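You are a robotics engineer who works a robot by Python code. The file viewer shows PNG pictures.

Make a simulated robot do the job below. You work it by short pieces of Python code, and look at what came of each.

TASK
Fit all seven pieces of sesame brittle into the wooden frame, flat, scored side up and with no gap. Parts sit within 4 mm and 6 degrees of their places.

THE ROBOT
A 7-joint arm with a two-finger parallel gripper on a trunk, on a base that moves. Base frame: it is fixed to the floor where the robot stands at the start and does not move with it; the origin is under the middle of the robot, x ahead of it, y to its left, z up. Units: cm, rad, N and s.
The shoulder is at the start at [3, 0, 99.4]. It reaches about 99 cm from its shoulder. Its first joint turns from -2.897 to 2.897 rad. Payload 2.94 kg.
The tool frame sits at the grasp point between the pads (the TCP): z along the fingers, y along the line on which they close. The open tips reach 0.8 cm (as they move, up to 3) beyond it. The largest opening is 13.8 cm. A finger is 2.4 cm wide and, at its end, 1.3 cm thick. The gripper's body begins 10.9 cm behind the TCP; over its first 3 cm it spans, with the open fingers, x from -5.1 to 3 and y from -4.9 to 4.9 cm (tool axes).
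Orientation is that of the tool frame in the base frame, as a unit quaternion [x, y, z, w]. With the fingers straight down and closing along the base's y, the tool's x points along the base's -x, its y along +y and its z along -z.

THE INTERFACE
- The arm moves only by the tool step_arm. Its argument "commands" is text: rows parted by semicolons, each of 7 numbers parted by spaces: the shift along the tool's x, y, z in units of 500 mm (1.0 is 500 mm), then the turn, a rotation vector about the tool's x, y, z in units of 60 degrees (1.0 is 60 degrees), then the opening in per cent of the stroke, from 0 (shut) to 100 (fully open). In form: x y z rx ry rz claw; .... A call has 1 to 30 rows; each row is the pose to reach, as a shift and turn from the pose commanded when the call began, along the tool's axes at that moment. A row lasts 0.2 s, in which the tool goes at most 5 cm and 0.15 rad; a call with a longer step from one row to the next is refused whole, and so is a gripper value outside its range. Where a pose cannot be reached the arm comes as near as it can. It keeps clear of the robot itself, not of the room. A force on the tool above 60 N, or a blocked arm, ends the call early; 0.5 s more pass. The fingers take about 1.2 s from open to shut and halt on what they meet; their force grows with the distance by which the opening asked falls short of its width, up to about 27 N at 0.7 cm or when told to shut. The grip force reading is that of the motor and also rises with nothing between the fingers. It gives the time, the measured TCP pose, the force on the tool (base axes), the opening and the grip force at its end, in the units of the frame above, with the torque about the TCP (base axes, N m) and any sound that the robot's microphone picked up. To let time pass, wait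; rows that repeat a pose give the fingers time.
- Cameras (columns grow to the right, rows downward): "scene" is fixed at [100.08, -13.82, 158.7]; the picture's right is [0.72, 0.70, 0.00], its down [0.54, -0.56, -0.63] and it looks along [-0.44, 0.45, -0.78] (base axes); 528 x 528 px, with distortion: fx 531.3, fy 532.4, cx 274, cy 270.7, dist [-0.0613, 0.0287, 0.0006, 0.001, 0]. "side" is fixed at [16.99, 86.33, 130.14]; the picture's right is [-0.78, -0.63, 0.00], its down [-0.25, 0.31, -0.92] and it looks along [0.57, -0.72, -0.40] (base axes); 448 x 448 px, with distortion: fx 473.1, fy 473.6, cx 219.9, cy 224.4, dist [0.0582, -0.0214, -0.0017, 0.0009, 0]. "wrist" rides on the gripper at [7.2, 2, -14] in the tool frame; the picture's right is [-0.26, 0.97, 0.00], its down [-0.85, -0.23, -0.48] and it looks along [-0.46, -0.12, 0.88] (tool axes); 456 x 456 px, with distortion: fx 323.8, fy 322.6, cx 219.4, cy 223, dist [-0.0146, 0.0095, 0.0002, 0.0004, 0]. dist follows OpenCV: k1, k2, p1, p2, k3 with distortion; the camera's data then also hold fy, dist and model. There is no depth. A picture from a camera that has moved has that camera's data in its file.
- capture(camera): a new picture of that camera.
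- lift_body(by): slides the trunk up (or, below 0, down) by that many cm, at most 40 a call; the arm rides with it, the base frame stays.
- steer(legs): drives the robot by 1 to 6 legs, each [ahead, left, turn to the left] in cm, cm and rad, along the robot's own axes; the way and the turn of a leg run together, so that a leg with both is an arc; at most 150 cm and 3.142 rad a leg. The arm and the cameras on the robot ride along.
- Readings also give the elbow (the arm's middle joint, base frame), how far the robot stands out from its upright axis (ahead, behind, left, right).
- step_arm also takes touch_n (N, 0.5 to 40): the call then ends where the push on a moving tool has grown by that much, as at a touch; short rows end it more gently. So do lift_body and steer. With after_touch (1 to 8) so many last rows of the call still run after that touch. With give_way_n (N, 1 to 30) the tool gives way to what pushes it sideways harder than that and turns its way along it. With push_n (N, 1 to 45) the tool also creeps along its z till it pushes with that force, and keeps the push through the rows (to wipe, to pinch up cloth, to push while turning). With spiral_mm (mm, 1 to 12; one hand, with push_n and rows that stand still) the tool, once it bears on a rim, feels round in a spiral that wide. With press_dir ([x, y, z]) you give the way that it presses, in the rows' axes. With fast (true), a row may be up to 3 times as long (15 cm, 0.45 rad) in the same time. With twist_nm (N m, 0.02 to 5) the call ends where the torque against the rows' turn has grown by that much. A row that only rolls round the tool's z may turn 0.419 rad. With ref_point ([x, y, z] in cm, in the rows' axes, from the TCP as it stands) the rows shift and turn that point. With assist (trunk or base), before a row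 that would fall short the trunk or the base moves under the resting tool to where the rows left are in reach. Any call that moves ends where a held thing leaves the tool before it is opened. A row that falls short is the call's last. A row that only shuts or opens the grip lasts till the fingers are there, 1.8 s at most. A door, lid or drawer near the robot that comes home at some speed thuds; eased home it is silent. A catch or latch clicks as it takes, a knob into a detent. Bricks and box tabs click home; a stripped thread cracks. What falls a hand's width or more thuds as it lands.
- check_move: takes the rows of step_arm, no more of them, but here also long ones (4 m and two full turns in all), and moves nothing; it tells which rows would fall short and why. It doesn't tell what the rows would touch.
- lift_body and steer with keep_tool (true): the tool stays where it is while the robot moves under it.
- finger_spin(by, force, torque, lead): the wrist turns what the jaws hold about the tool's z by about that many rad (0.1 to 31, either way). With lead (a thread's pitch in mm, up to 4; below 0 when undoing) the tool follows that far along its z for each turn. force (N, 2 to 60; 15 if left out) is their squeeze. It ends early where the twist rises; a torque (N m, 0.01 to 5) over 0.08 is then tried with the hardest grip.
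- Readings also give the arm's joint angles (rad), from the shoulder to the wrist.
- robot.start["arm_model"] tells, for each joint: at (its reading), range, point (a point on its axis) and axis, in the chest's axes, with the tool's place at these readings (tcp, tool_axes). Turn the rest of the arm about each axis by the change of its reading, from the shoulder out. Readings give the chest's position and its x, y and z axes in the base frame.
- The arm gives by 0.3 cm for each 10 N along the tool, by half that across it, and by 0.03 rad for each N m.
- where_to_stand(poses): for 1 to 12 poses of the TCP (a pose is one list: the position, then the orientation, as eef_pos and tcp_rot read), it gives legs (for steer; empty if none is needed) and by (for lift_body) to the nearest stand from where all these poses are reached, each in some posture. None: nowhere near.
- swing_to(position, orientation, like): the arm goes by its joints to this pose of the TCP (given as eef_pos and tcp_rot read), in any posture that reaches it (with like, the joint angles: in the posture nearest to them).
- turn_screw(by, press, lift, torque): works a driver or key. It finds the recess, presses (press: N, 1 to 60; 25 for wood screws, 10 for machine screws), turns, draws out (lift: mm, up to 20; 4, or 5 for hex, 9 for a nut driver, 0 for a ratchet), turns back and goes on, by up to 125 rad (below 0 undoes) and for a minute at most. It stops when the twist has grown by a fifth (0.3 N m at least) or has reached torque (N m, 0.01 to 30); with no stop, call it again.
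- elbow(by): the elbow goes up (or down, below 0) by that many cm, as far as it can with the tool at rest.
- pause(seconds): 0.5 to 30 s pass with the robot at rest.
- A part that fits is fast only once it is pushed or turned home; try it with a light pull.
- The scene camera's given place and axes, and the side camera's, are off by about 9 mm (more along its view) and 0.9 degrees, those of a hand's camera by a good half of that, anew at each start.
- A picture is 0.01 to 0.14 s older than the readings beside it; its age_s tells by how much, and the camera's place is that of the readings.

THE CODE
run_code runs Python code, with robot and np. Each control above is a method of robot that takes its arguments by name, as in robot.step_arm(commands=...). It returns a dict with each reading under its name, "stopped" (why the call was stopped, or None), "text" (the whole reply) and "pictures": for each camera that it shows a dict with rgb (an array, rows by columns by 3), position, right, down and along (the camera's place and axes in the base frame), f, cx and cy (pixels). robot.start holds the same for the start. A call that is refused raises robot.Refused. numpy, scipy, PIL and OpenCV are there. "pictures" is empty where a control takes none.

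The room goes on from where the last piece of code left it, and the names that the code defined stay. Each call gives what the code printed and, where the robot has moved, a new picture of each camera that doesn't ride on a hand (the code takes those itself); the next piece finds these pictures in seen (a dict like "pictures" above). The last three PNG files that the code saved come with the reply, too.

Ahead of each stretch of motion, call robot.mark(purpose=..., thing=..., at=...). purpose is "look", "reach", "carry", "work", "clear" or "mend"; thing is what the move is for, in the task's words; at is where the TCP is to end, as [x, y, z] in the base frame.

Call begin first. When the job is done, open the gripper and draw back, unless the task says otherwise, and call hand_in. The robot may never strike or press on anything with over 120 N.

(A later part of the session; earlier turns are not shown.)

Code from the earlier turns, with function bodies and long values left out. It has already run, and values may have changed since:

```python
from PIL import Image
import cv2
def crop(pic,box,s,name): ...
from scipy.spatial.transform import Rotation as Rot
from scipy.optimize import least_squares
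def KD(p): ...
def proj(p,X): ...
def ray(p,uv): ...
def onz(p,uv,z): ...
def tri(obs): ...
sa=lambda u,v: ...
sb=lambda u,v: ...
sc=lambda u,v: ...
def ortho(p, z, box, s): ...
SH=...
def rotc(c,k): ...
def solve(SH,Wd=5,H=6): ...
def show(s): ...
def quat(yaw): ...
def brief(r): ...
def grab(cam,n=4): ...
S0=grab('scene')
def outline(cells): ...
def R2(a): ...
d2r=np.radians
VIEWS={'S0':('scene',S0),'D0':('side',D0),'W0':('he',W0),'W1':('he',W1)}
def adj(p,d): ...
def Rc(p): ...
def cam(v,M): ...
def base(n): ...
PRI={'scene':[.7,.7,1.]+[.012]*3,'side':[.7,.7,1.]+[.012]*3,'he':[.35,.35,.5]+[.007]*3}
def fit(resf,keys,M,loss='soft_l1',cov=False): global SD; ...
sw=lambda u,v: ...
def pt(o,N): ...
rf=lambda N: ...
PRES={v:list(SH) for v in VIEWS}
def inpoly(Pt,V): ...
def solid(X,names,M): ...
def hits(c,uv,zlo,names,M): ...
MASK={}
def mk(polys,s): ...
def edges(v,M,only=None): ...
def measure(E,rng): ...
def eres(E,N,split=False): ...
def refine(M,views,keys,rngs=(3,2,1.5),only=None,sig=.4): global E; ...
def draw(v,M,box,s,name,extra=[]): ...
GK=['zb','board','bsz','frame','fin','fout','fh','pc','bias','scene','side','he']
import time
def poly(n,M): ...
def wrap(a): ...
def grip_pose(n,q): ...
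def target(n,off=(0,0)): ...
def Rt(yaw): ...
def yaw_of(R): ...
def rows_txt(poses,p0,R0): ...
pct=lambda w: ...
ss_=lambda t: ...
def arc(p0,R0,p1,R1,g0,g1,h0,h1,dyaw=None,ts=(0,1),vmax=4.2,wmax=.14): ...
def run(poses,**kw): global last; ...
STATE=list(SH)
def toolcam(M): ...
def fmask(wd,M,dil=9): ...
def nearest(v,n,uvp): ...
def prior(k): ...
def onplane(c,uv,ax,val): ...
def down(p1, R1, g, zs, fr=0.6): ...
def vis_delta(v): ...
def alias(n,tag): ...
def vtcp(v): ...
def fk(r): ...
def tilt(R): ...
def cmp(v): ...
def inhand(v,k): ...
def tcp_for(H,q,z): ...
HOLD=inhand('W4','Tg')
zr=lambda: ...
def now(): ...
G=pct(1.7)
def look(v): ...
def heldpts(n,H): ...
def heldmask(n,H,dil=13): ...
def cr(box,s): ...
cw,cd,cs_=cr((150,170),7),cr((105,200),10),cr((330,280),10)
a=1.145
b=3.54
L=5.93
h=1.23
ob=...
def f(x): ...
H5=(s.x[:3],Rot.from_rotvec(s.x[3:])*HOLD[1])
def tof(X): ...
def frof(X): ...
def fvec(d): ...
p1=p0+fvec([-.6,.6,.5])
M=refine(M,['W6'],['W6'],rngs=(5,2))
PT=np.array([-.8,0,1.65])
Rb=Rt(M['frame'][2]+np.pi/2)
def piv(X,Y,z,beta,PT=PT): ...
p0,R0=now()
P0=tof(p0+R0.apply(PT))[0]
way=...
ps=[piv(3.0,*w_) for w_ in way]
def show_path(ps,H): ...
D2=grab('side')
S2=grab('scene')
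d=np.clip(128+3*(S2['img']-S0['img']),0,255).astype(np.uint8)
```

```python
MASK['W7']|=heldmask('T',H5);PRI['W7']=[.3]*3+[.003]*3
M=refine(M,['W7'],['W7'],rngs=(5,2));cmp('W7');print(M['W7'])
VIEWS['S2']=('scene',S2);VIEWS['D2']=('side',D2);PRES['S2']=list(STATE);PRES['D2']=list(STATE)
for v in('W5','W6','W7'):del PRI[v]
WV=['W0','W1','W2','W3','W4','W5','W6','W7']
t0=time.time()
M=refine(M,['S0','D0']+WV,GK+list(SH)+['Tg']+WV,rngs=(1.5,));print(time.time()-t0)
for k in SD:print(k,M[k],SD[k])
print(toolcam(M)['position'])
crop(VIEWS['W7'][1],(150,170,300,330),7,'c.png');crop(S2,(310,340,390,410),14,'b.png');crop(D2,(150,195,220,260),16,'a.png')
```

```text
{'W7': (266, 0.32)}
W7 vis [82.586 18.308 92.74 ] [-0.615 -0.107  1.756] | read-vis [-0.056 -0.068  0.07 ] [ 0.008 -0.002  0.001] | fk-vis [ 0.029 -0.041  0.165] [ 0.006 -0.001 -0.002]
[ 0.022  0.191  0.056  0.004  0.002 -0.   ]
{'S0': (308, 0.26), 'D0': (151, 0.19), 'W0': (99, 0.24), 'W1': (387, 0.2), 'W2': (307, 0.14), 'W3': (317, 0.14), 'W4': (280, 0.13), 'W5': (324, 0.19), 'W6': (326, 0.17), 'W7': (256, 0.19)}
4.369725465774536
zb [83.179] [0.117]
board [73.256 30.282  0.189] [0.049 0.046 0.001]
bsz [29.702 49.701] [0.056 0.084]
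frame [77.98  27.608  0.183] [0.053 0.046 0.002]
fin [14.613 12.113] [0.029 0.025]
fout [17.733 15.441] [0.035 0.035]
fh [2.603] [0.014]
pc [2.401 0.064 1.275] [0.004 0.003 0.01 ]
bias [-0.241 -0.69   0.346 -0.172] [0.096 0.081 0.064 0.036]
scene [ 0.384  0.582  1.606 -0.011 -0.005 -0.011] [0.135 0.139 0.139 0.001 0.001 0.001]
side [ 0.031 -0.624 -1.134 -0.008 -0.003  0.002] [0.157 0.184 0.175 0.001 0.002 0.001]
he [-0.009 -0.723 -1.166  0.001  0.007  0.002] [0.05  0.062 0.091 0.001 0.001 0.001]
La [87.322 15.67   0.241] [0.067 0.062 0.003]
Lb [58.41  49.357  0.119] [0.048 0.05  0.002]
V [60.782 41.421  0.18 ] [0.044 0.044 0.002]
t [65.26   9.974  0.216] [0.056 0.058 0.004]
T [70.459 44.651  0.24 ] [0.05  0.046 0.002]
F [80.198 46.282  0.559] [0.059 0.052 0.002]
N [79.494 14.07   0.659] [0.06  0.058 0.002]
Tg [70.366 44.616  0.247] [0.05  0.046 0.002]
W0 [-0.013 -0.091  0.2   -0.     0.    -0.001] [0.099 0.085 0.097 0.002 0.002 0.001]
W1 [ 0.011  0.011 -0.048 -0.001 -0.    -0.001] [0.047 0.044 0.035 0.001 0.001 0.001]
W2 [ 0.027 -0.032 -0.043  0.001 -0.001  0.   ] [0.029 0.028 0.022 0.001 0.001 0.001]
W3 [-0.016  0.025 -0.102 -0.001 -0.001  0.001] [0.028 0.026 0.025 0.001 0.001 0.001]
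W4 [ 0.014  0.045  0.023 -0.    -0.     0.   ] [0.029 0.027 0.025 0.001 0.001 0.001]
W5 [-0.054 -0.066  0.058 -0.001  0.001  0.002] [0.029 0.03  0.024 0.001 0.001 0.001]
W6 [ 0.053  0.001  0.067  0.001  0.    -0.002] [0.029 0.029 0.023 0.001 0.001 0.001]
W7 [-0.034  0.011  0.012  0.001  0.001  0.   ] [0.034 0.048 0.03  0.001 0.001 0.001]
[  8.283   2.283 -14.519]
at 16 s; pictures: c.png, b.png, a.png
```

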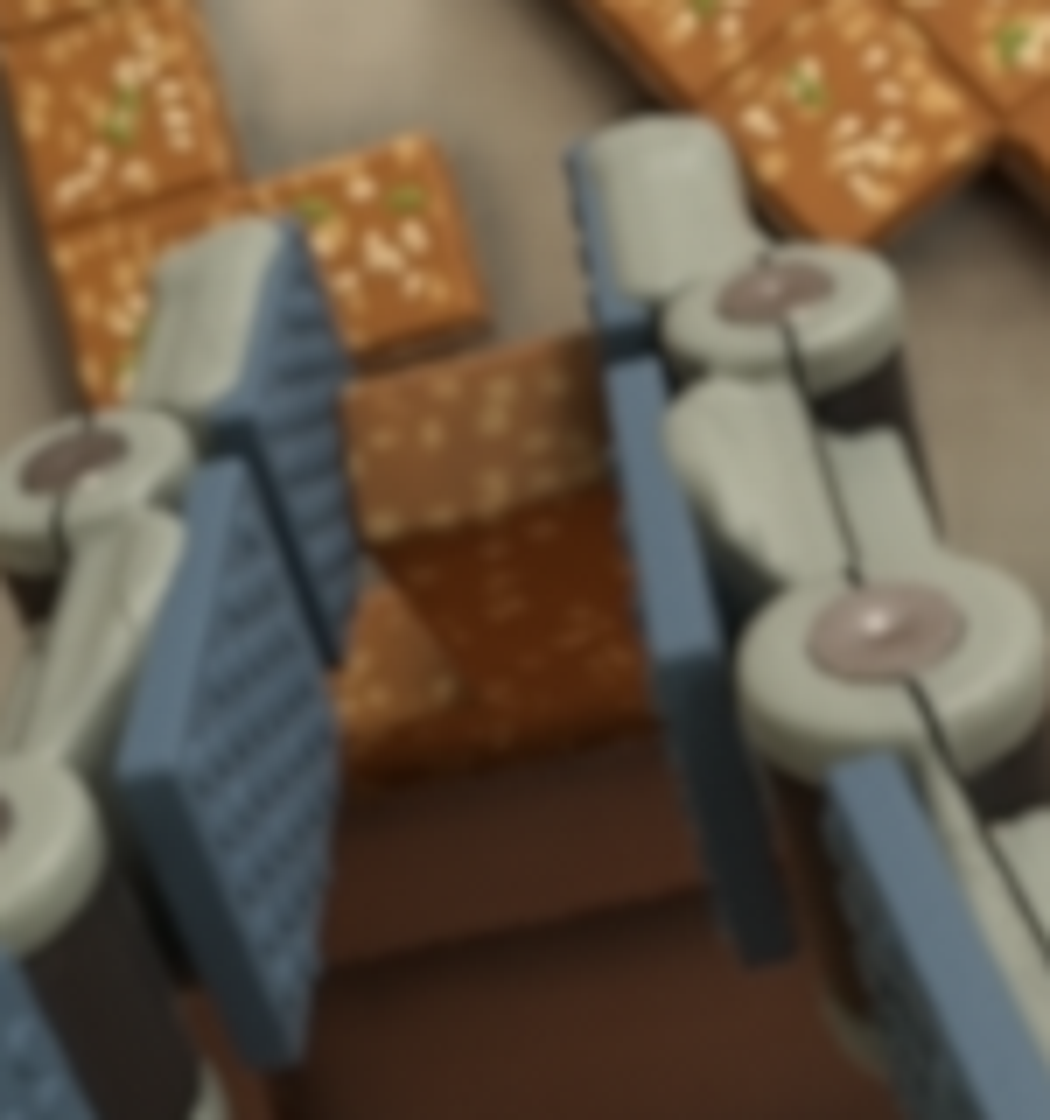

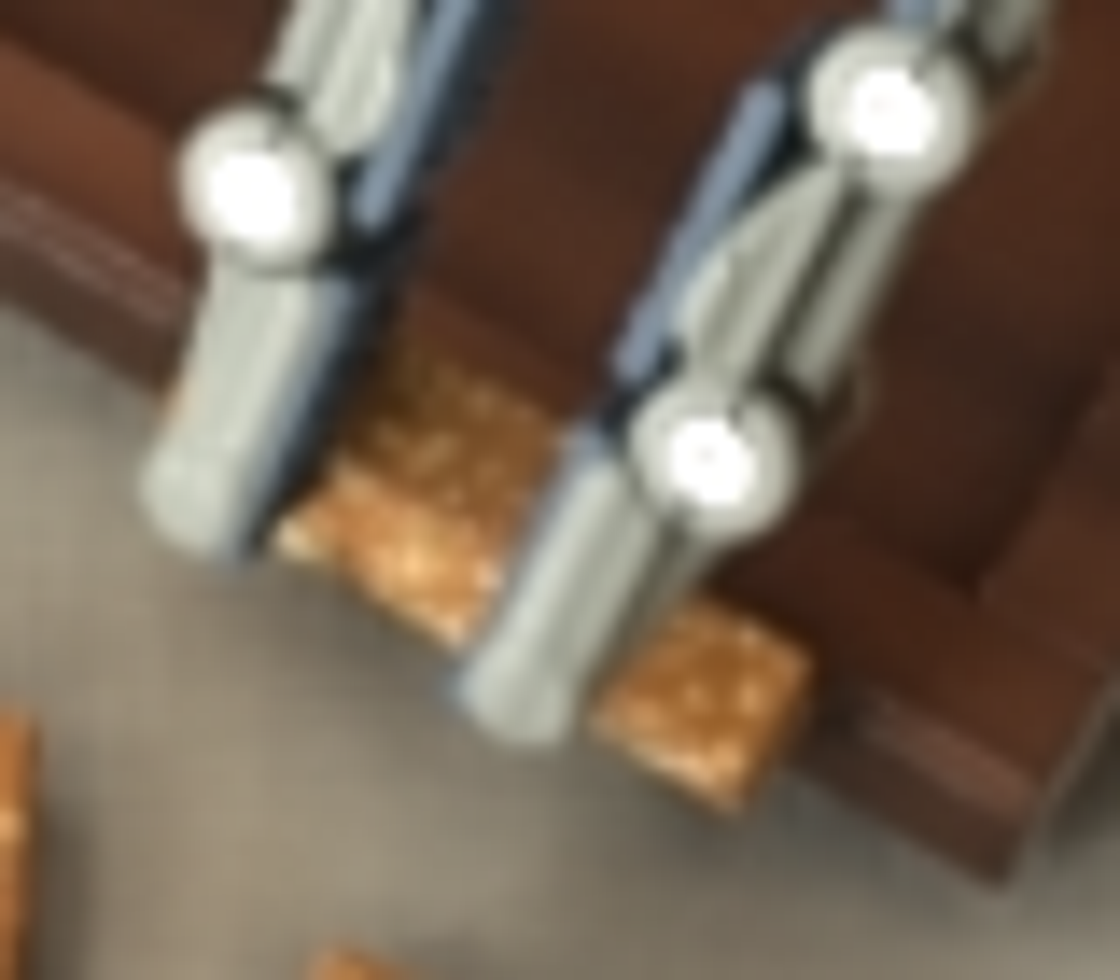

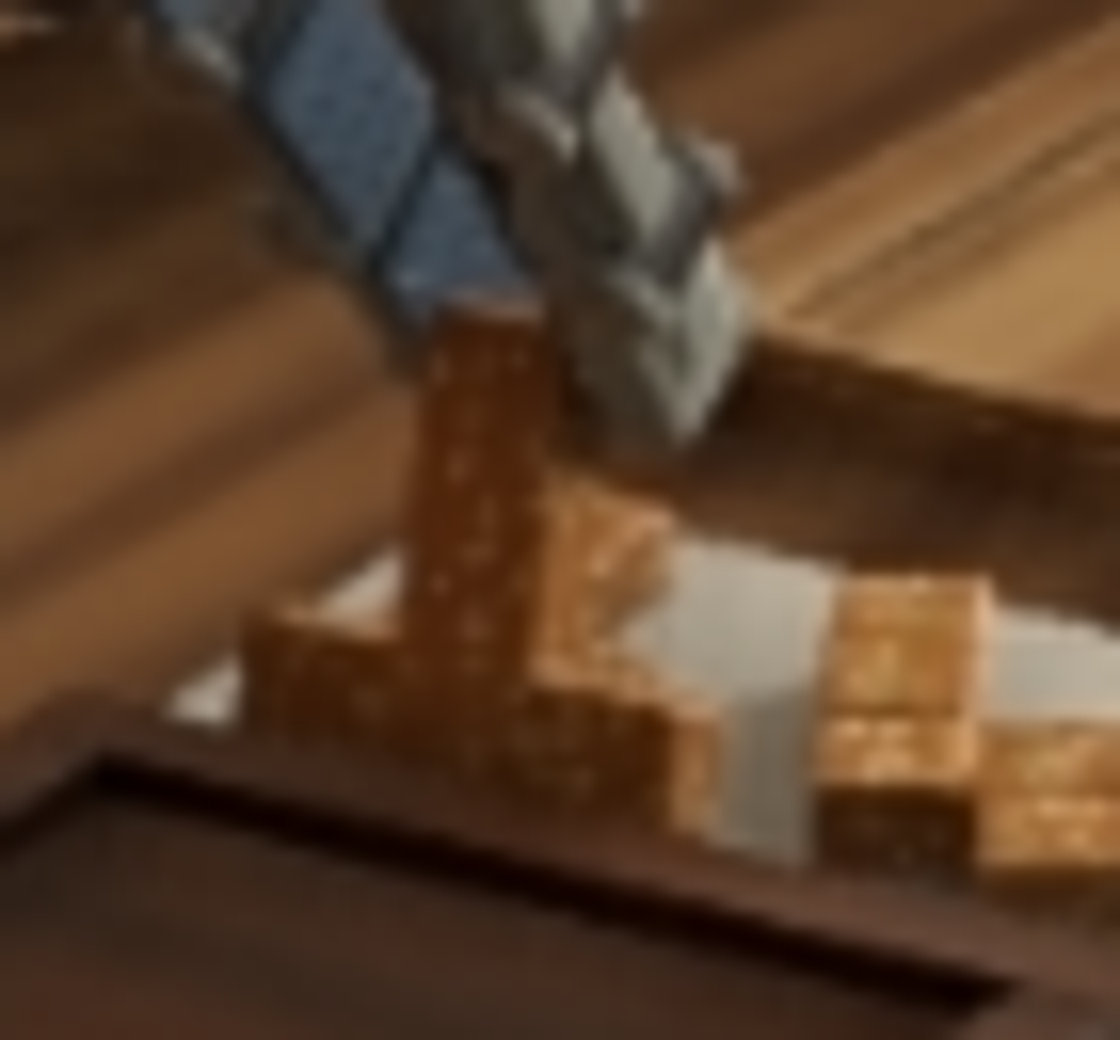

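```python
h=1.25
def fit6(ob,v,x0):
    pv,Rv=vtcp(v)
    def f(x):
        R=Rv*Rot.from_rotvec(x[3:])*HOLD[1];o=pv+Rv.apply(x[:3])
        return np.concatenate([proj(cam(v_,M),o+R.apply(X))[0]-uv for v_,X,uv in ob])
    s=least_squares(f,x0,loss='soft_l1');print(s.x,np.degrees(s.x[4]),s.fun.std());return (s.x[:3],Rot.from_rotvec(s.x[3:])*HOLD[1])
HOLD=inhand('W4','Tg');print(HOLD[0])
H5=fit6(ob,'W5',[-4,0,5,0,-2.6,0])
c2,c3=cr((310,340),14),cr((150,195),16)
ob7=[('W7',(a,L,h),cw(347,393)),('W7',(-a,L,h),cw(590,333)),('W7',(a,L,0),cw(365,548)),('W7',(a,a,0),cw(465,698)),('S2',(b,a,0),c2(810,658)),('S2',(b,-a,h),c2(732,812)),
('D2',(b,a,0),c3(245,618)),('D2',(a,L,0),c3(440,315)),('D2',(-b,a,0),c3(675,715)),('D2',(-b,a,h),c3(722,712)),('D2',(a,a,0),c3(405,648))]
H7=fit6(ob7,'W7',[-4,0,5,0,-2.5,0])
C=np.array([-1.2,0,2.56]);Q=Rot.from_euler('y',.14);H7b=(C+Q.apply(H5[0]-C),Q*H5[1]);print(H7b[0],(H7b[1]*HOLD[1].inv()).as_rotvec())
def drawheld(v,vt,n,H,box,s,name):
    c=cam(v,M);pv,Rv=vtcp(vt);im=np.array(Image.fromarray(c['rgb']).crop(box).resize((int((box[2]-box[0])*s),int((box[3]-box[1])*s)),Image.BICUBIC))
    T=lambda uv:np.round(((uv-box[:2]+.5)*s-.5)*16).astype(np.int32)
    for X,col in zip(heldpts(n,H),[(255,0,255),(0,255,255)]):cv2.polylines(im,[T(proj(c,pv+Rv.apply(X)))],True,col,1,cv2.LINE_AA,4)
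    hw=VIEWS[vt][1]['r']['grip_width']/2
    for y in(-hw,hw):cv2.polylines(im,[T(proj(c,pv+Rv.apply([(1.2,y,0),(1.2,y,2.84),(-1.2,y,2.84),(-1.2,y,0)])))],True,(0,255,0),1,cv2.LINE_AA,4)
    Image.fromarray(im).save(name)
drawheld('W7','W7','T',H7b,(150,170,300,330),7,'c.png');drawheld('S2','W7','T',H7b,(310,340,390,410),14,'b.png');drawheld('D2','W7','T',H7b,(150,195,220,260),16,'a.png')
```

```text
[ 2.797 -0.025  3.456]
[-5.833 -0.037  3.756 -0.014 -2.626 -0.048] -150.4861636382631 1.1276248171598968
[-5.67  -0.038  4.335  0.001 -2.5   -0.022] -143.2280230092824 0.9843331472954032
[-5.621 -0.037  4.391] [-0.017 -2.487 -0.045]
at 16 s; pictures: c.png, b.png, a.png
```

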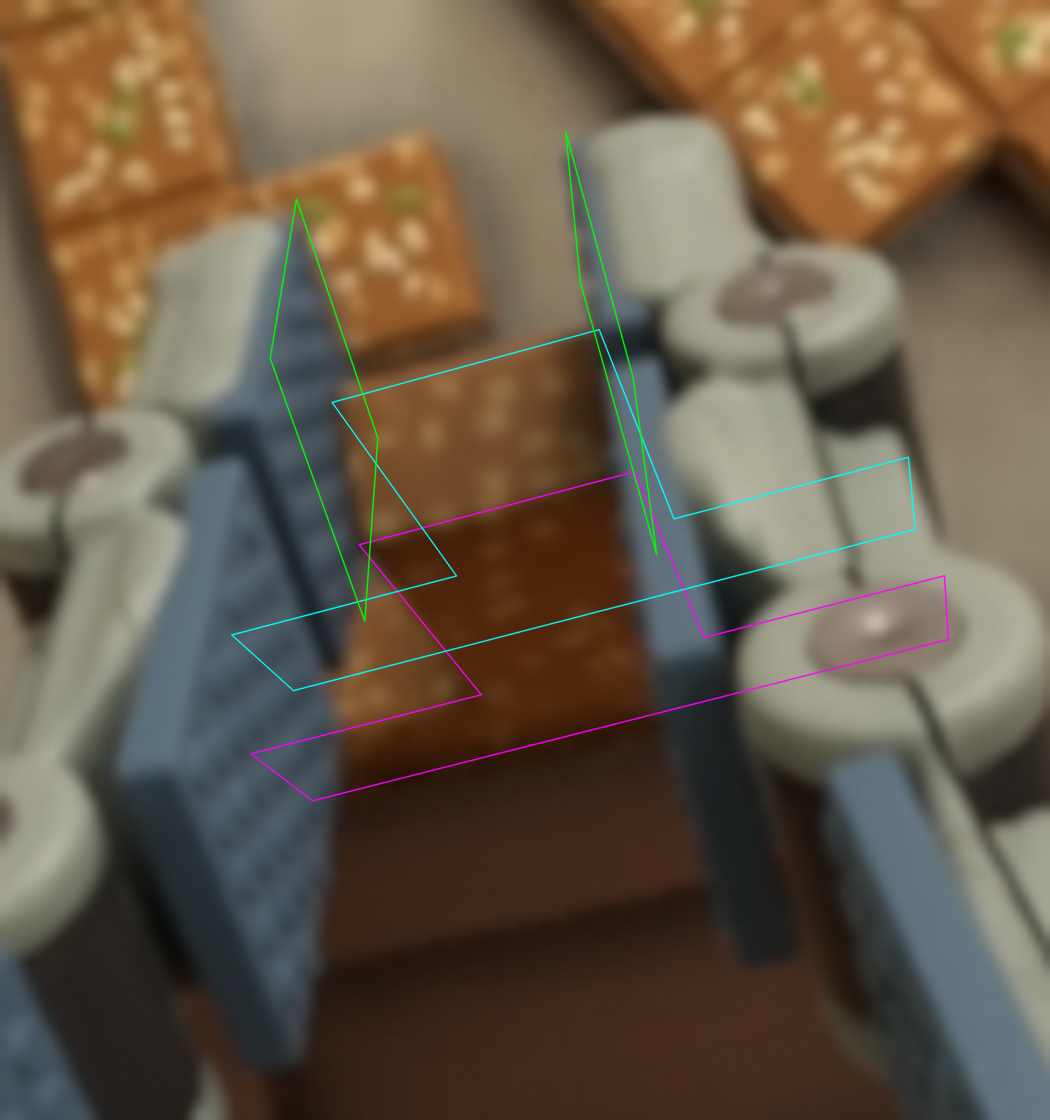

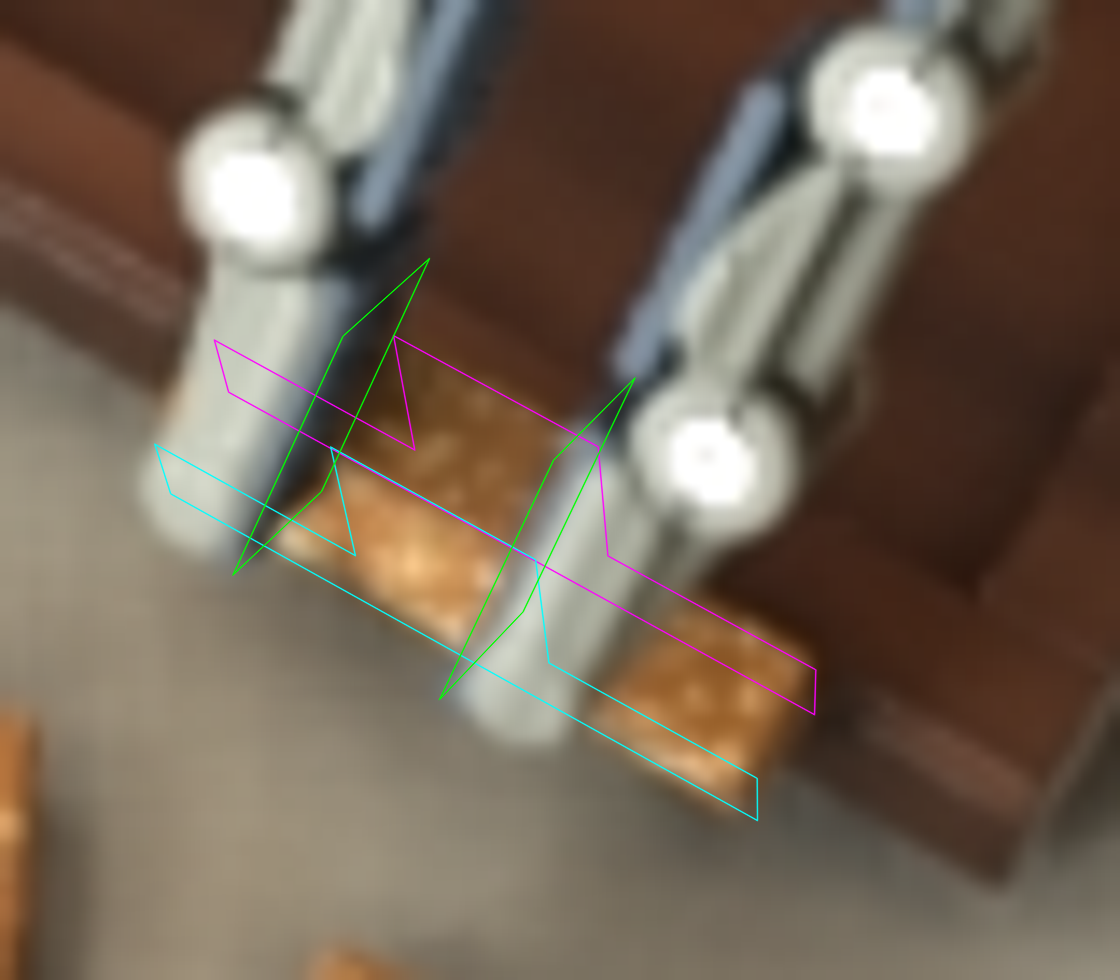

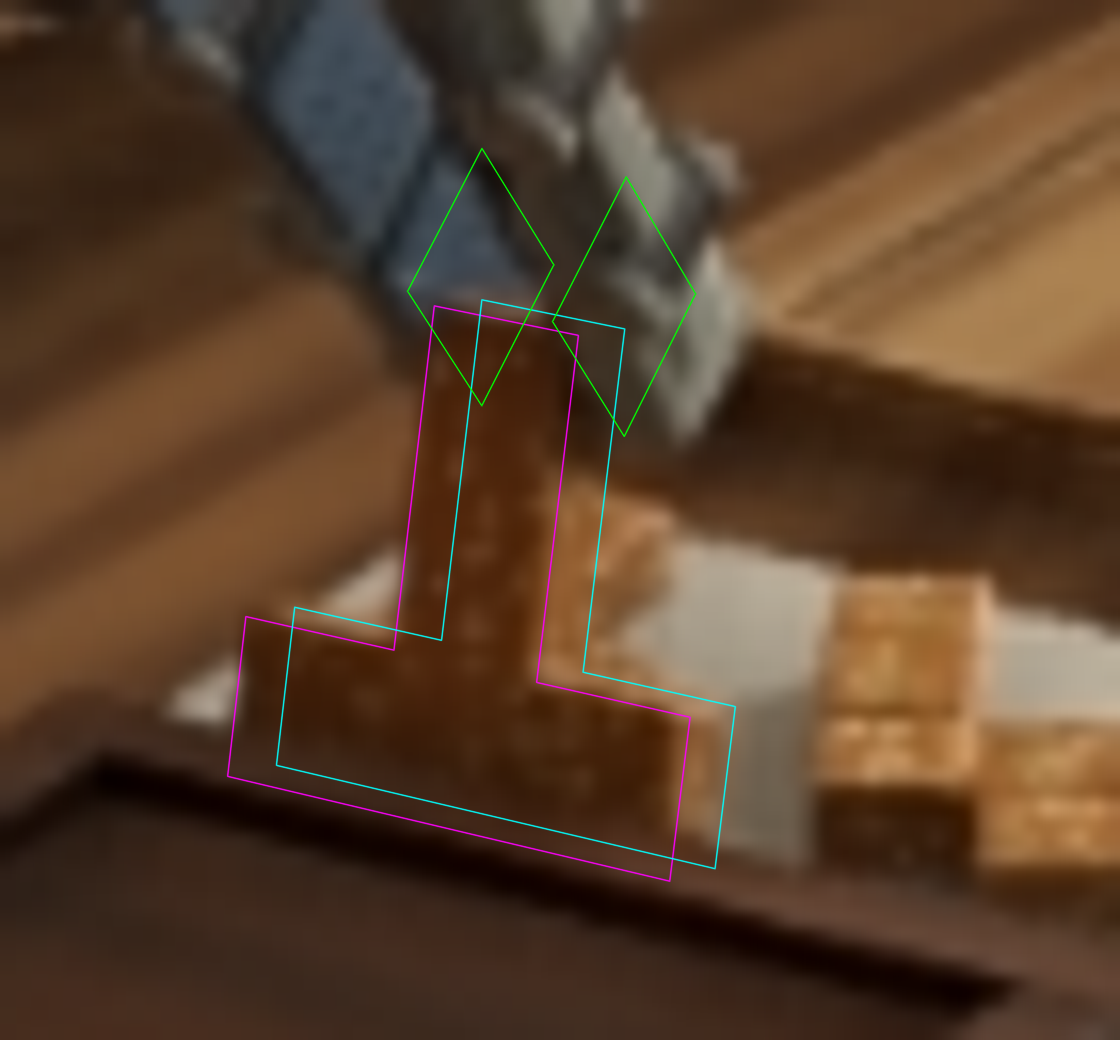

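```python
H7=((H7[0]+H7b[0])/2,Rot.from_rotvec([-.004,-2.494,-.02])*HOLD[1])
BC=H7[0]+H7[1].apply([0,-a,h/2])
p0,R0=now();B0=tof(p0+R0.apply(BC))[0];print(B0)
way=[(-8.45,-.9,36),(-8.9,-.2,39),(-8.7,.8,43),(-7.7,1.3,47),(-6.3,1.3,51),(-5.1,1.0,53),(-4.7,.3,53),(-4.7,-.25,53)]
ps=[piv(3.0,*w_,PT=BC) for w_ in way]+[piv(3.0,-4.7,z,53,PT=BC) for z in np.arange(-.4,-1.2,-.08)]
show_path(ps[:9],H7)
robot.mark(purpose='mend',thing='large T-shaped piece of sesame brittle',at=[float(q) for q in ps[11][0]])
ck=robot.check_move(commands=rows_txt(ps,p0,R0))['text'];print(ck)
if 'every row' in ck:
    run(ps,touch_n=2)
    look('W8');MASK['W8']|=heldmask('T',H7)
    M=refine(M,['W8'],['W8'],rngs=(5,2));cmp('W8');p0,R0=now();print(tof(p0+R0.apply(BC)),(R0*H7[1]).apply([0,1,0]))
    def fixedcams(i):
        for v,k in(('S','scene'),('D','side')):VIEWS[v+str(i)]=(k,grab(k));PRES[v+str(i)]=list(STATE)
    fixedcams(3)
    drawheld('W8','W8','T',H7,(150,170,300,330),7,'c.png');drawheld('S3','W8','T',H7,(320,325,400,395),14,'b.png');drawheld('D3','W8','T',H7,(140,190,210,260),16,'a.png')
```

```text
[ 2.859 -8.343 -1.087]
[  2.948 -10.182   7.224] Eb [-7.851 -0.721] Et [-9.049 -1.079]
[  2.949 -10.204   8.003] Eb [-8.293 -0.053] Et [-9.507 -0.347]
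[ 2.949 -9.429  9.074] Eb [-8.084  0.905] Et [-9.316  0.695]
[ 2.95  -7.85   9.605] Eb [-7.078  1.361] Et [-8.322  1.239]
[ 2.95  -5.87   9.595] Eb [-5.675  1.318] Et [-6.925  1.282]
[ 2.95  -4.381  9.275] Eb [-4.475  0.996] Et [-5.725  1.004]
[ 2.95  -3.981  8.575] Eb [-4.075  0.296] Et [-5.325  0.304]
[ 2.95  -3.981  8.025] Eb [-4.075 -0.254] Et [-5.325 -0.246]
[ 2.95  -3.981  7.875] Eb [-4.075 -0.404] Et [-5.325 -0.396]
every row is in reach
rows 18 stop stopped in row 17: the force on the tool changed by as much as was asked; the commanded pose now lies on the row's line, as far along as the tool got t 22.2 pos [81.55 24.48 93.12] err [-0.057  0.248  0.183] rot err [ 0.01  -0.001  0.004] F [0.3, 0.0, 1.4] Tq [0.0, -0.01, -0.04] w 2.32 16.5 chest [25.81, 10.89, 99.53]
["joints allow a turn about the tool's z of: [5.061, -2.094]", "stopped in row 17: the force on the tool changed by as much as was asked; the commanded pose now lies on the row's line, as far along as the tool got"]
{'W8': (289, 0.29)}
W8 vis [81.622 24.425 93.252] [-0.905 -0.169  1.75 ] | read-vis [-0.072  0.055 -0.132] [ 0.006 -0.002  0.003] | fk-vis [-0.041  0.189  0.035] [0.006 0.    0.001]
[[ 3.078 -4.479 -0.807]] [-0.008  0.001  1.   ]
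at 22 s; pictures: scene, side, c.png, b.png, a.png
```

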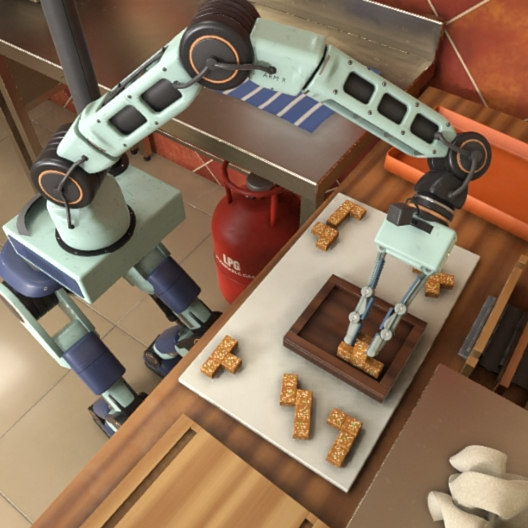

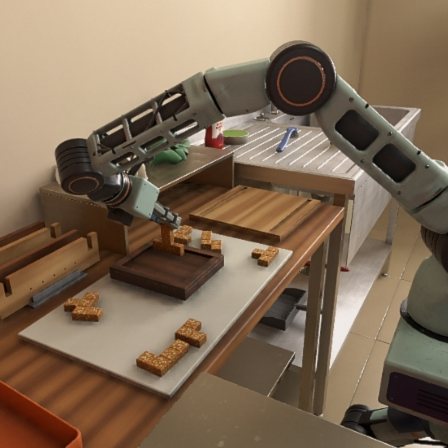

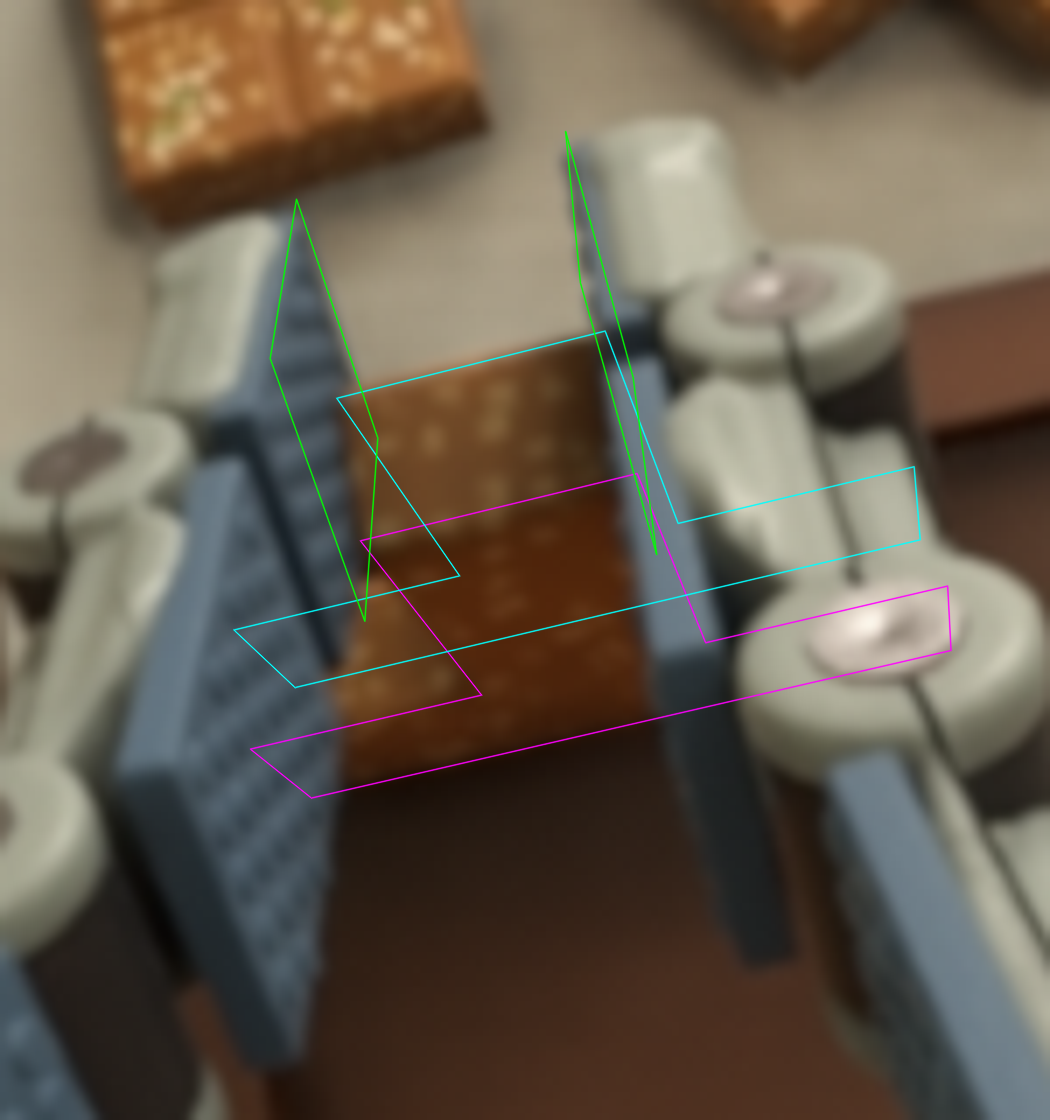

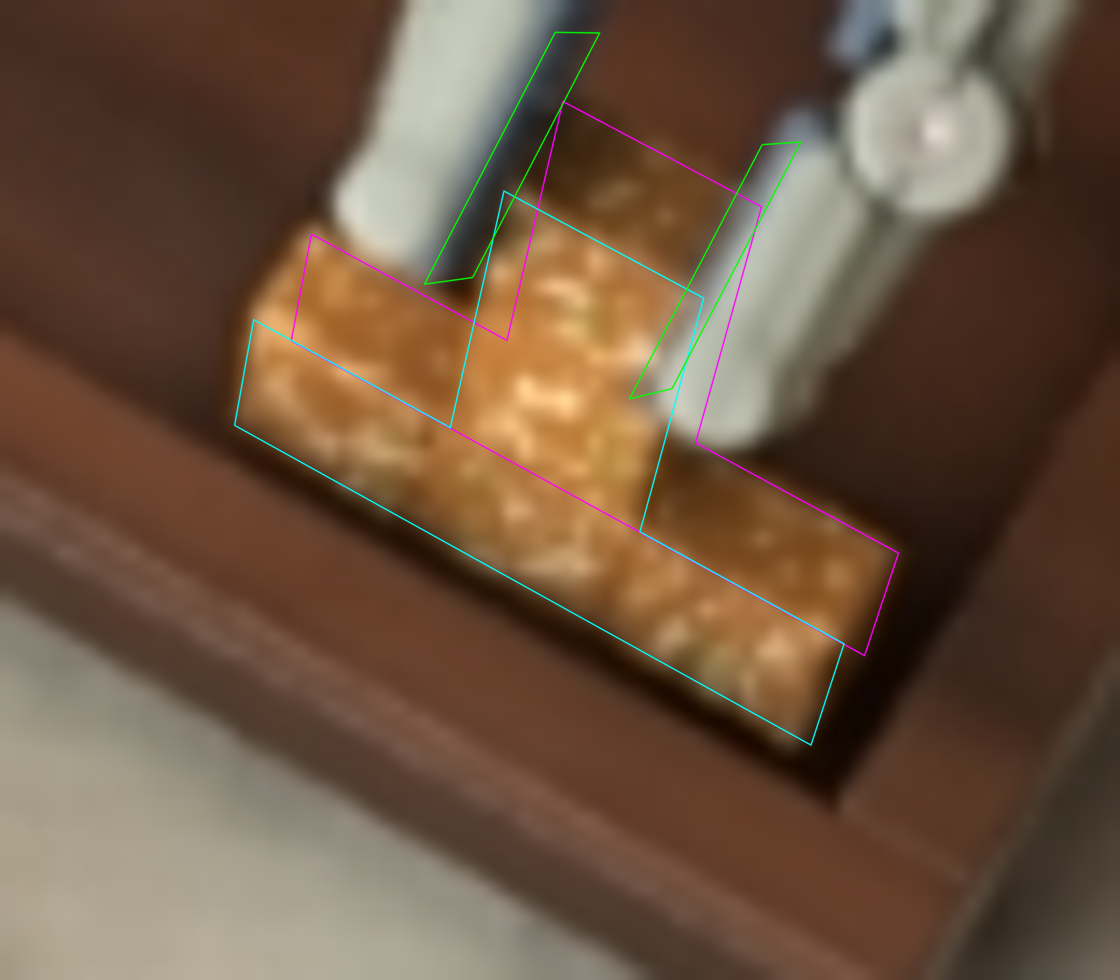

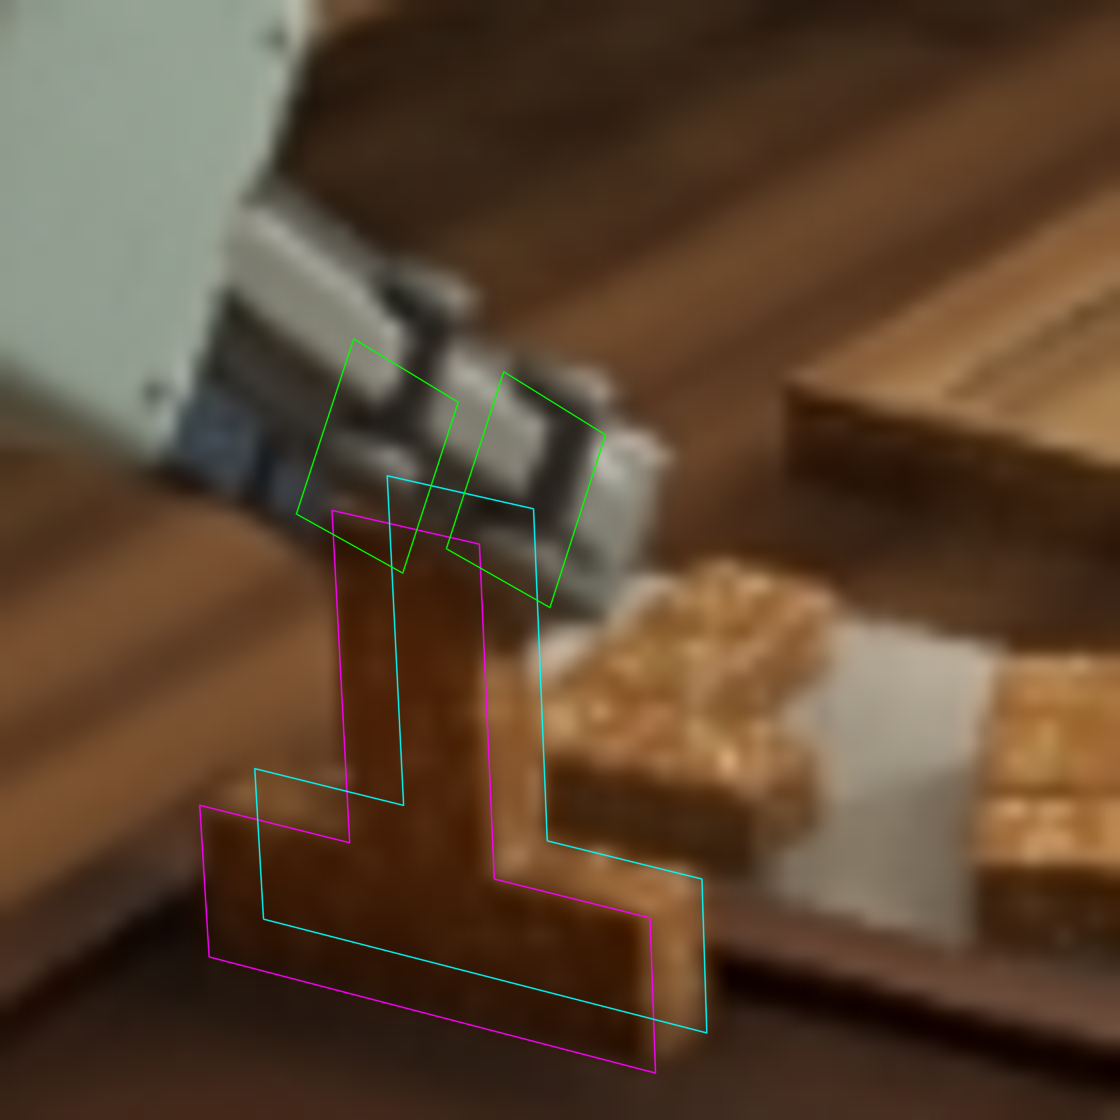

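```python
PP=np.array([0,0,2.7]);p0,R0=now();Q0=tof(p0+R0.apply(PP))[0];Q1=np.array([3.05,-4.45,3.35]);print(Q0)
ps=[(p0,R0,pct(4.2))]
wv=np.minimum(1,np.minimum(np.arange(1,15),np.arange(14,0,-1))/3+.02);us=np.cumsum(wv)/wv.sum()
for u in us:
    q=Q0+(Q1-Q0)*u;p,R,_=piv(*q,52.7-87.7*u,PT=PP);ps.append((p,R,pct(4.2)))
robot.mark(purpose='mend',thing='large T-shaped piece of sesame brittle',at=[float(q) for q in ps[-1][0]])
ck=robot.check_move(commands=rows_txt(ps,p0,R0))['text'];print(ck)
TW=(p0+R0.apply(H7[0]),R0*H7[1])
if 'every row' in ck:
    run(ps)
    look('W9');p0,R0=now();H9=(R0.inv().apply(TW[0]-p0),R0.inv()*TW[1]);MASK['W9']|=heldmask('T',H9)
    M=refine(M,['W9'],['W9'],rngs=(5,2));cmp('W9');p0,R0=now();H9=(R0.inv().apply(TW[0]-p0),R0.inv()*TW[1]);print(tof(p0+R0.apply(PP)),H9[1].inv().apply(PP-H9[0]))
    fixedcams(4)
    drawheld('W9','W9','T',H9,(120,130,300,300),6,'c.png');drawheld('D4','W9','T',H9,(140,190,210,260),16,'a.png')
```

```text
[ 3.006 -5.943  5.837]
every row is in reach
rows 15 stop None t 26.1 pos [81.96 22.4  91.27] err [-0.112  0.134 -0.074] rot err [ 0.005 -0.001  0.004] F [-0.3, -0.2, -1.0] Tq [0.02, 0.04, 0.04] w 4.25 0.0 chest [25.82, 10.89, 99.53]
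["joints allow a turn about the tool's z of: [5.236, -2.094]"]
{'W9': (265, 0.25)}
W9 vis [82.098 22.189 91.258] [0.604 0.112 1.758] | read-vis [-0.138  0.211  0.012] [0.001 0.002 0.   ] | fk-vis [-0.063  0.264  0.158] [0.    0.001 0.002]
[[ 3.063 -4.522  3.27 ]] [0.016 2.932 0.678]
at 26 s; pictures: scene, side, c.png, a.png
```

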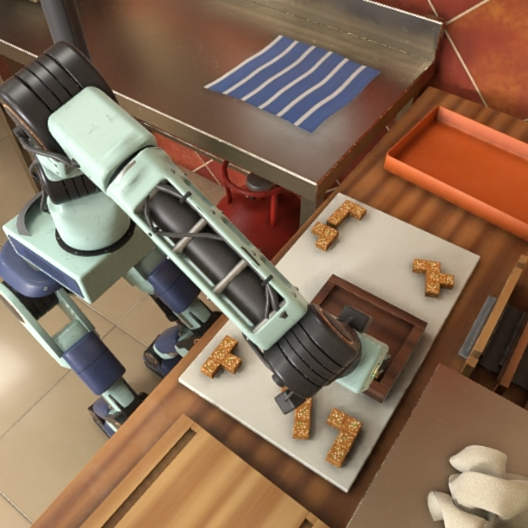

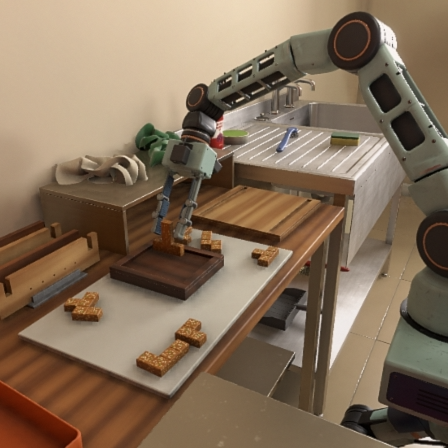

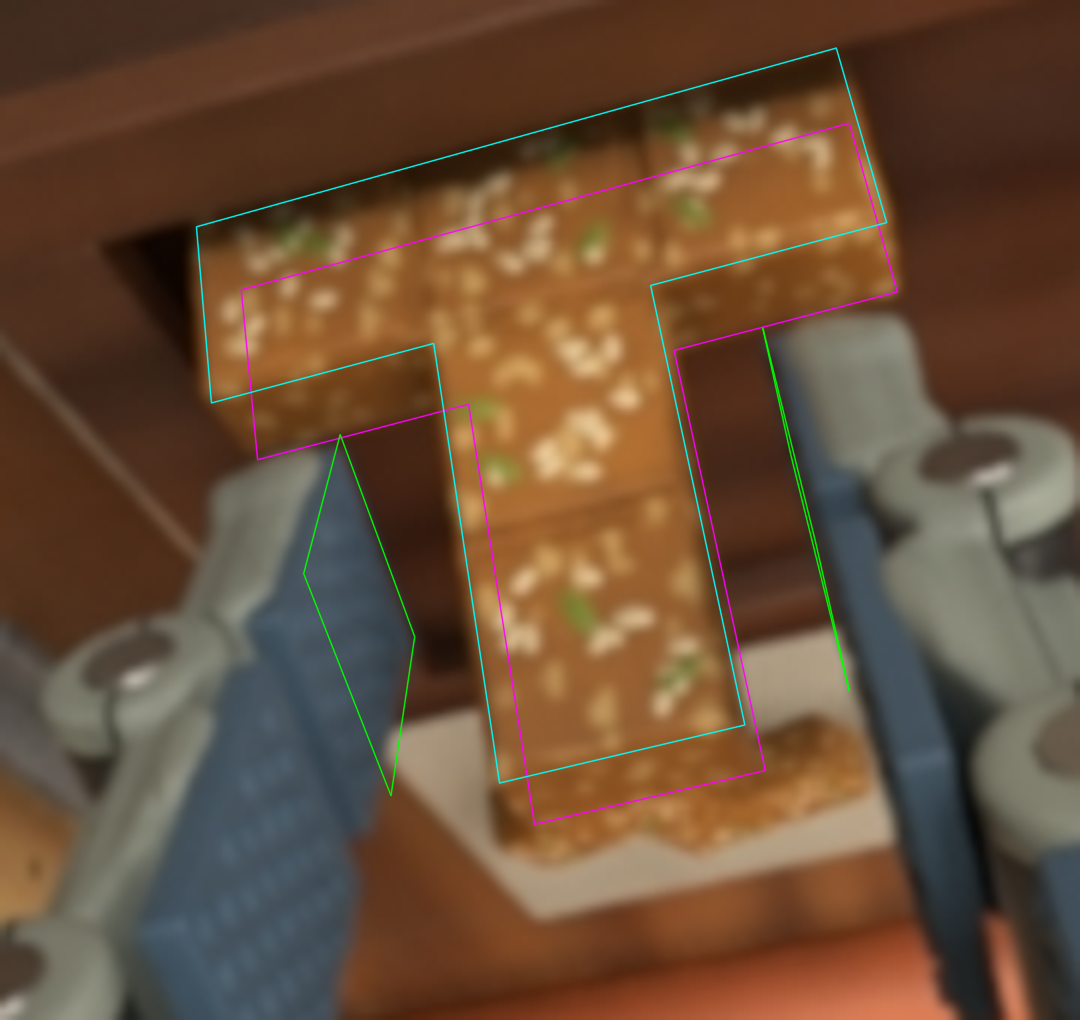

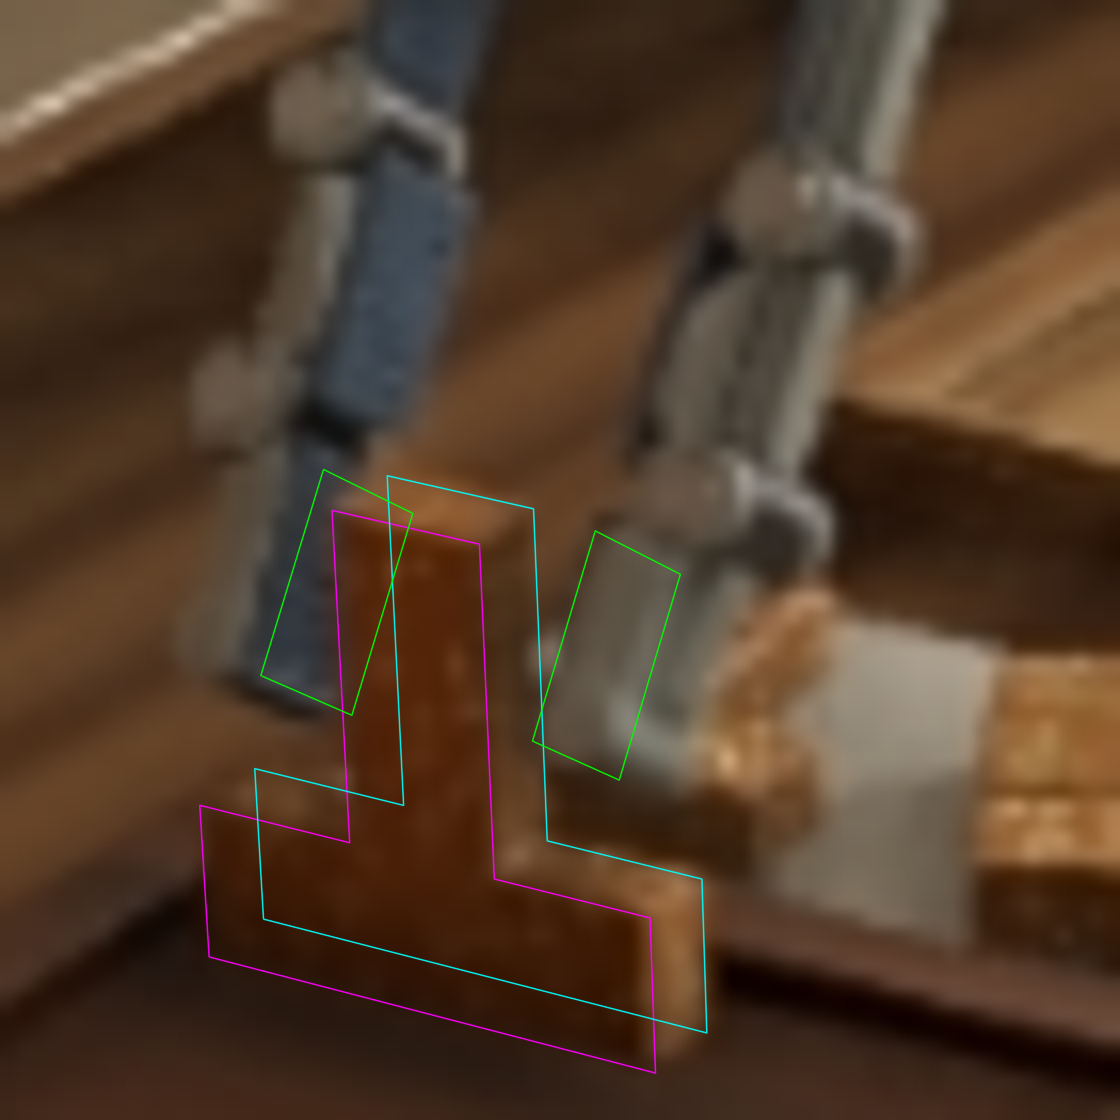

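```python
M['fd']=np.array([.78])
p0,R0=now()
run([(p0,R0,G)])
look('W10');MASK['W10']|=heldmask('T',H9);M=refine(M,['W10'],['W10'],rngs=(3,2));cmp('W10')
p0,R0=now();H10=(R0.inv().apply(TW[0]-p0),R0.inv()*TW[1])
drawheld('W10','W10','T',H10,(120,130,300,300),6,'b.png')
EB=H10[0]+H10[1].apply([0,-a,0]);print(tof(p0+R0.apply(EB)))
ps=[piv(3.05,Y,z,be,PT=EB) for Y,z,be in[(-3.85,-.5,-33),(-3.95,-.3,-27),(-4.15,-.25,-19),(-4.35,-.3,-11),(-4.55,-.45,-4),(-4.6,-.7,0)]]
def lay(al,Ye,PT=PP,Lp=4.08,n=.68):
    al=d2r(al);return piv(3.05,Ye+Lp*np.cos(al)-n*np.sin(al),-.78+Lp*np.sin(al)+n*np.cos(al),0,PT=PT)
ps+=[lay(al,-4.6+(55-al)*.012) for al in(51,46,40,34,28,23,20)]
robot.mark(purpose='mend',thing='large T-shaped piece of sesame brittle',at=[float(q) for q in lay(0,-4.2)[0]])
run(ps)
look('W11');Q=Rot.from_euler('y',d2r(35));H11=(PP+Q.apply(H10[0]-PP),Q*H10[1]);MASK['W11']|=heldmask('T',H11,21)
M=refine(M,['W11'],['W11'],rngs=(5,2));cmp('W11');fixedcams(5)
drawheld('W11','W11','T',H11,(120,110,300,280),6,'c.png');drawheld('D5','W11','T',H11,(130,205,200,275),16,'a.png')
```

```text
rows 1 stop None t 27.1 pos [81.95 22.41 91.27] err [-0.148  0.221  0.012] rot err [0.001 0.001 0.001] F [-0.9, 0.4, -0.3] Tq [-0.03, 0.01, -0.05] w 2.34 20.6 chest [25.81, 10.9, 99.53]
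['mean force: [-0.12, -0.16, 0.03]', "joints allow a turn about the tool's z of: [5.236, -2.094]"]
{'W10': (269, 0.25)}
W10 vis [82.091 22.185 91.261] [0.605 0.112 1.758] | read-vis [-0.141  0.225  0.009] [0.    0.002 0.   ] | fk-vis [-0.117  0.283  0.174] [-0.     0.003  0.002]
[[ 3.07  -3.854 -0.809]]
rows 13 stop None t 30.1 pos [80.95 27.73 90.29] err [-0.135  0.135  0.553] rot err [-0.009 -0.008 -0.003] F [1.4, -0.4, 7.4] Tq [-0.28, -0.08, 0.02] w 2.34 21.2 chest [25.78, 10.88, 99.53]
["joints allow a turn about the tool's z of: [5.061, -2.269]"]
{'W11': (334, 0.2)}
W11 vis [81.005 27.645 90.286] [-0.012 -0.009  1.75 ] | read-vis [-0.055  0.085  0.004] [0.003 0.001 0.   ] | fk-vis [-0.017  0.159  0.105] [0.002 0.001 0.002]
at 30 s; pictures: scene, side, b.png, c.png, a.png
```

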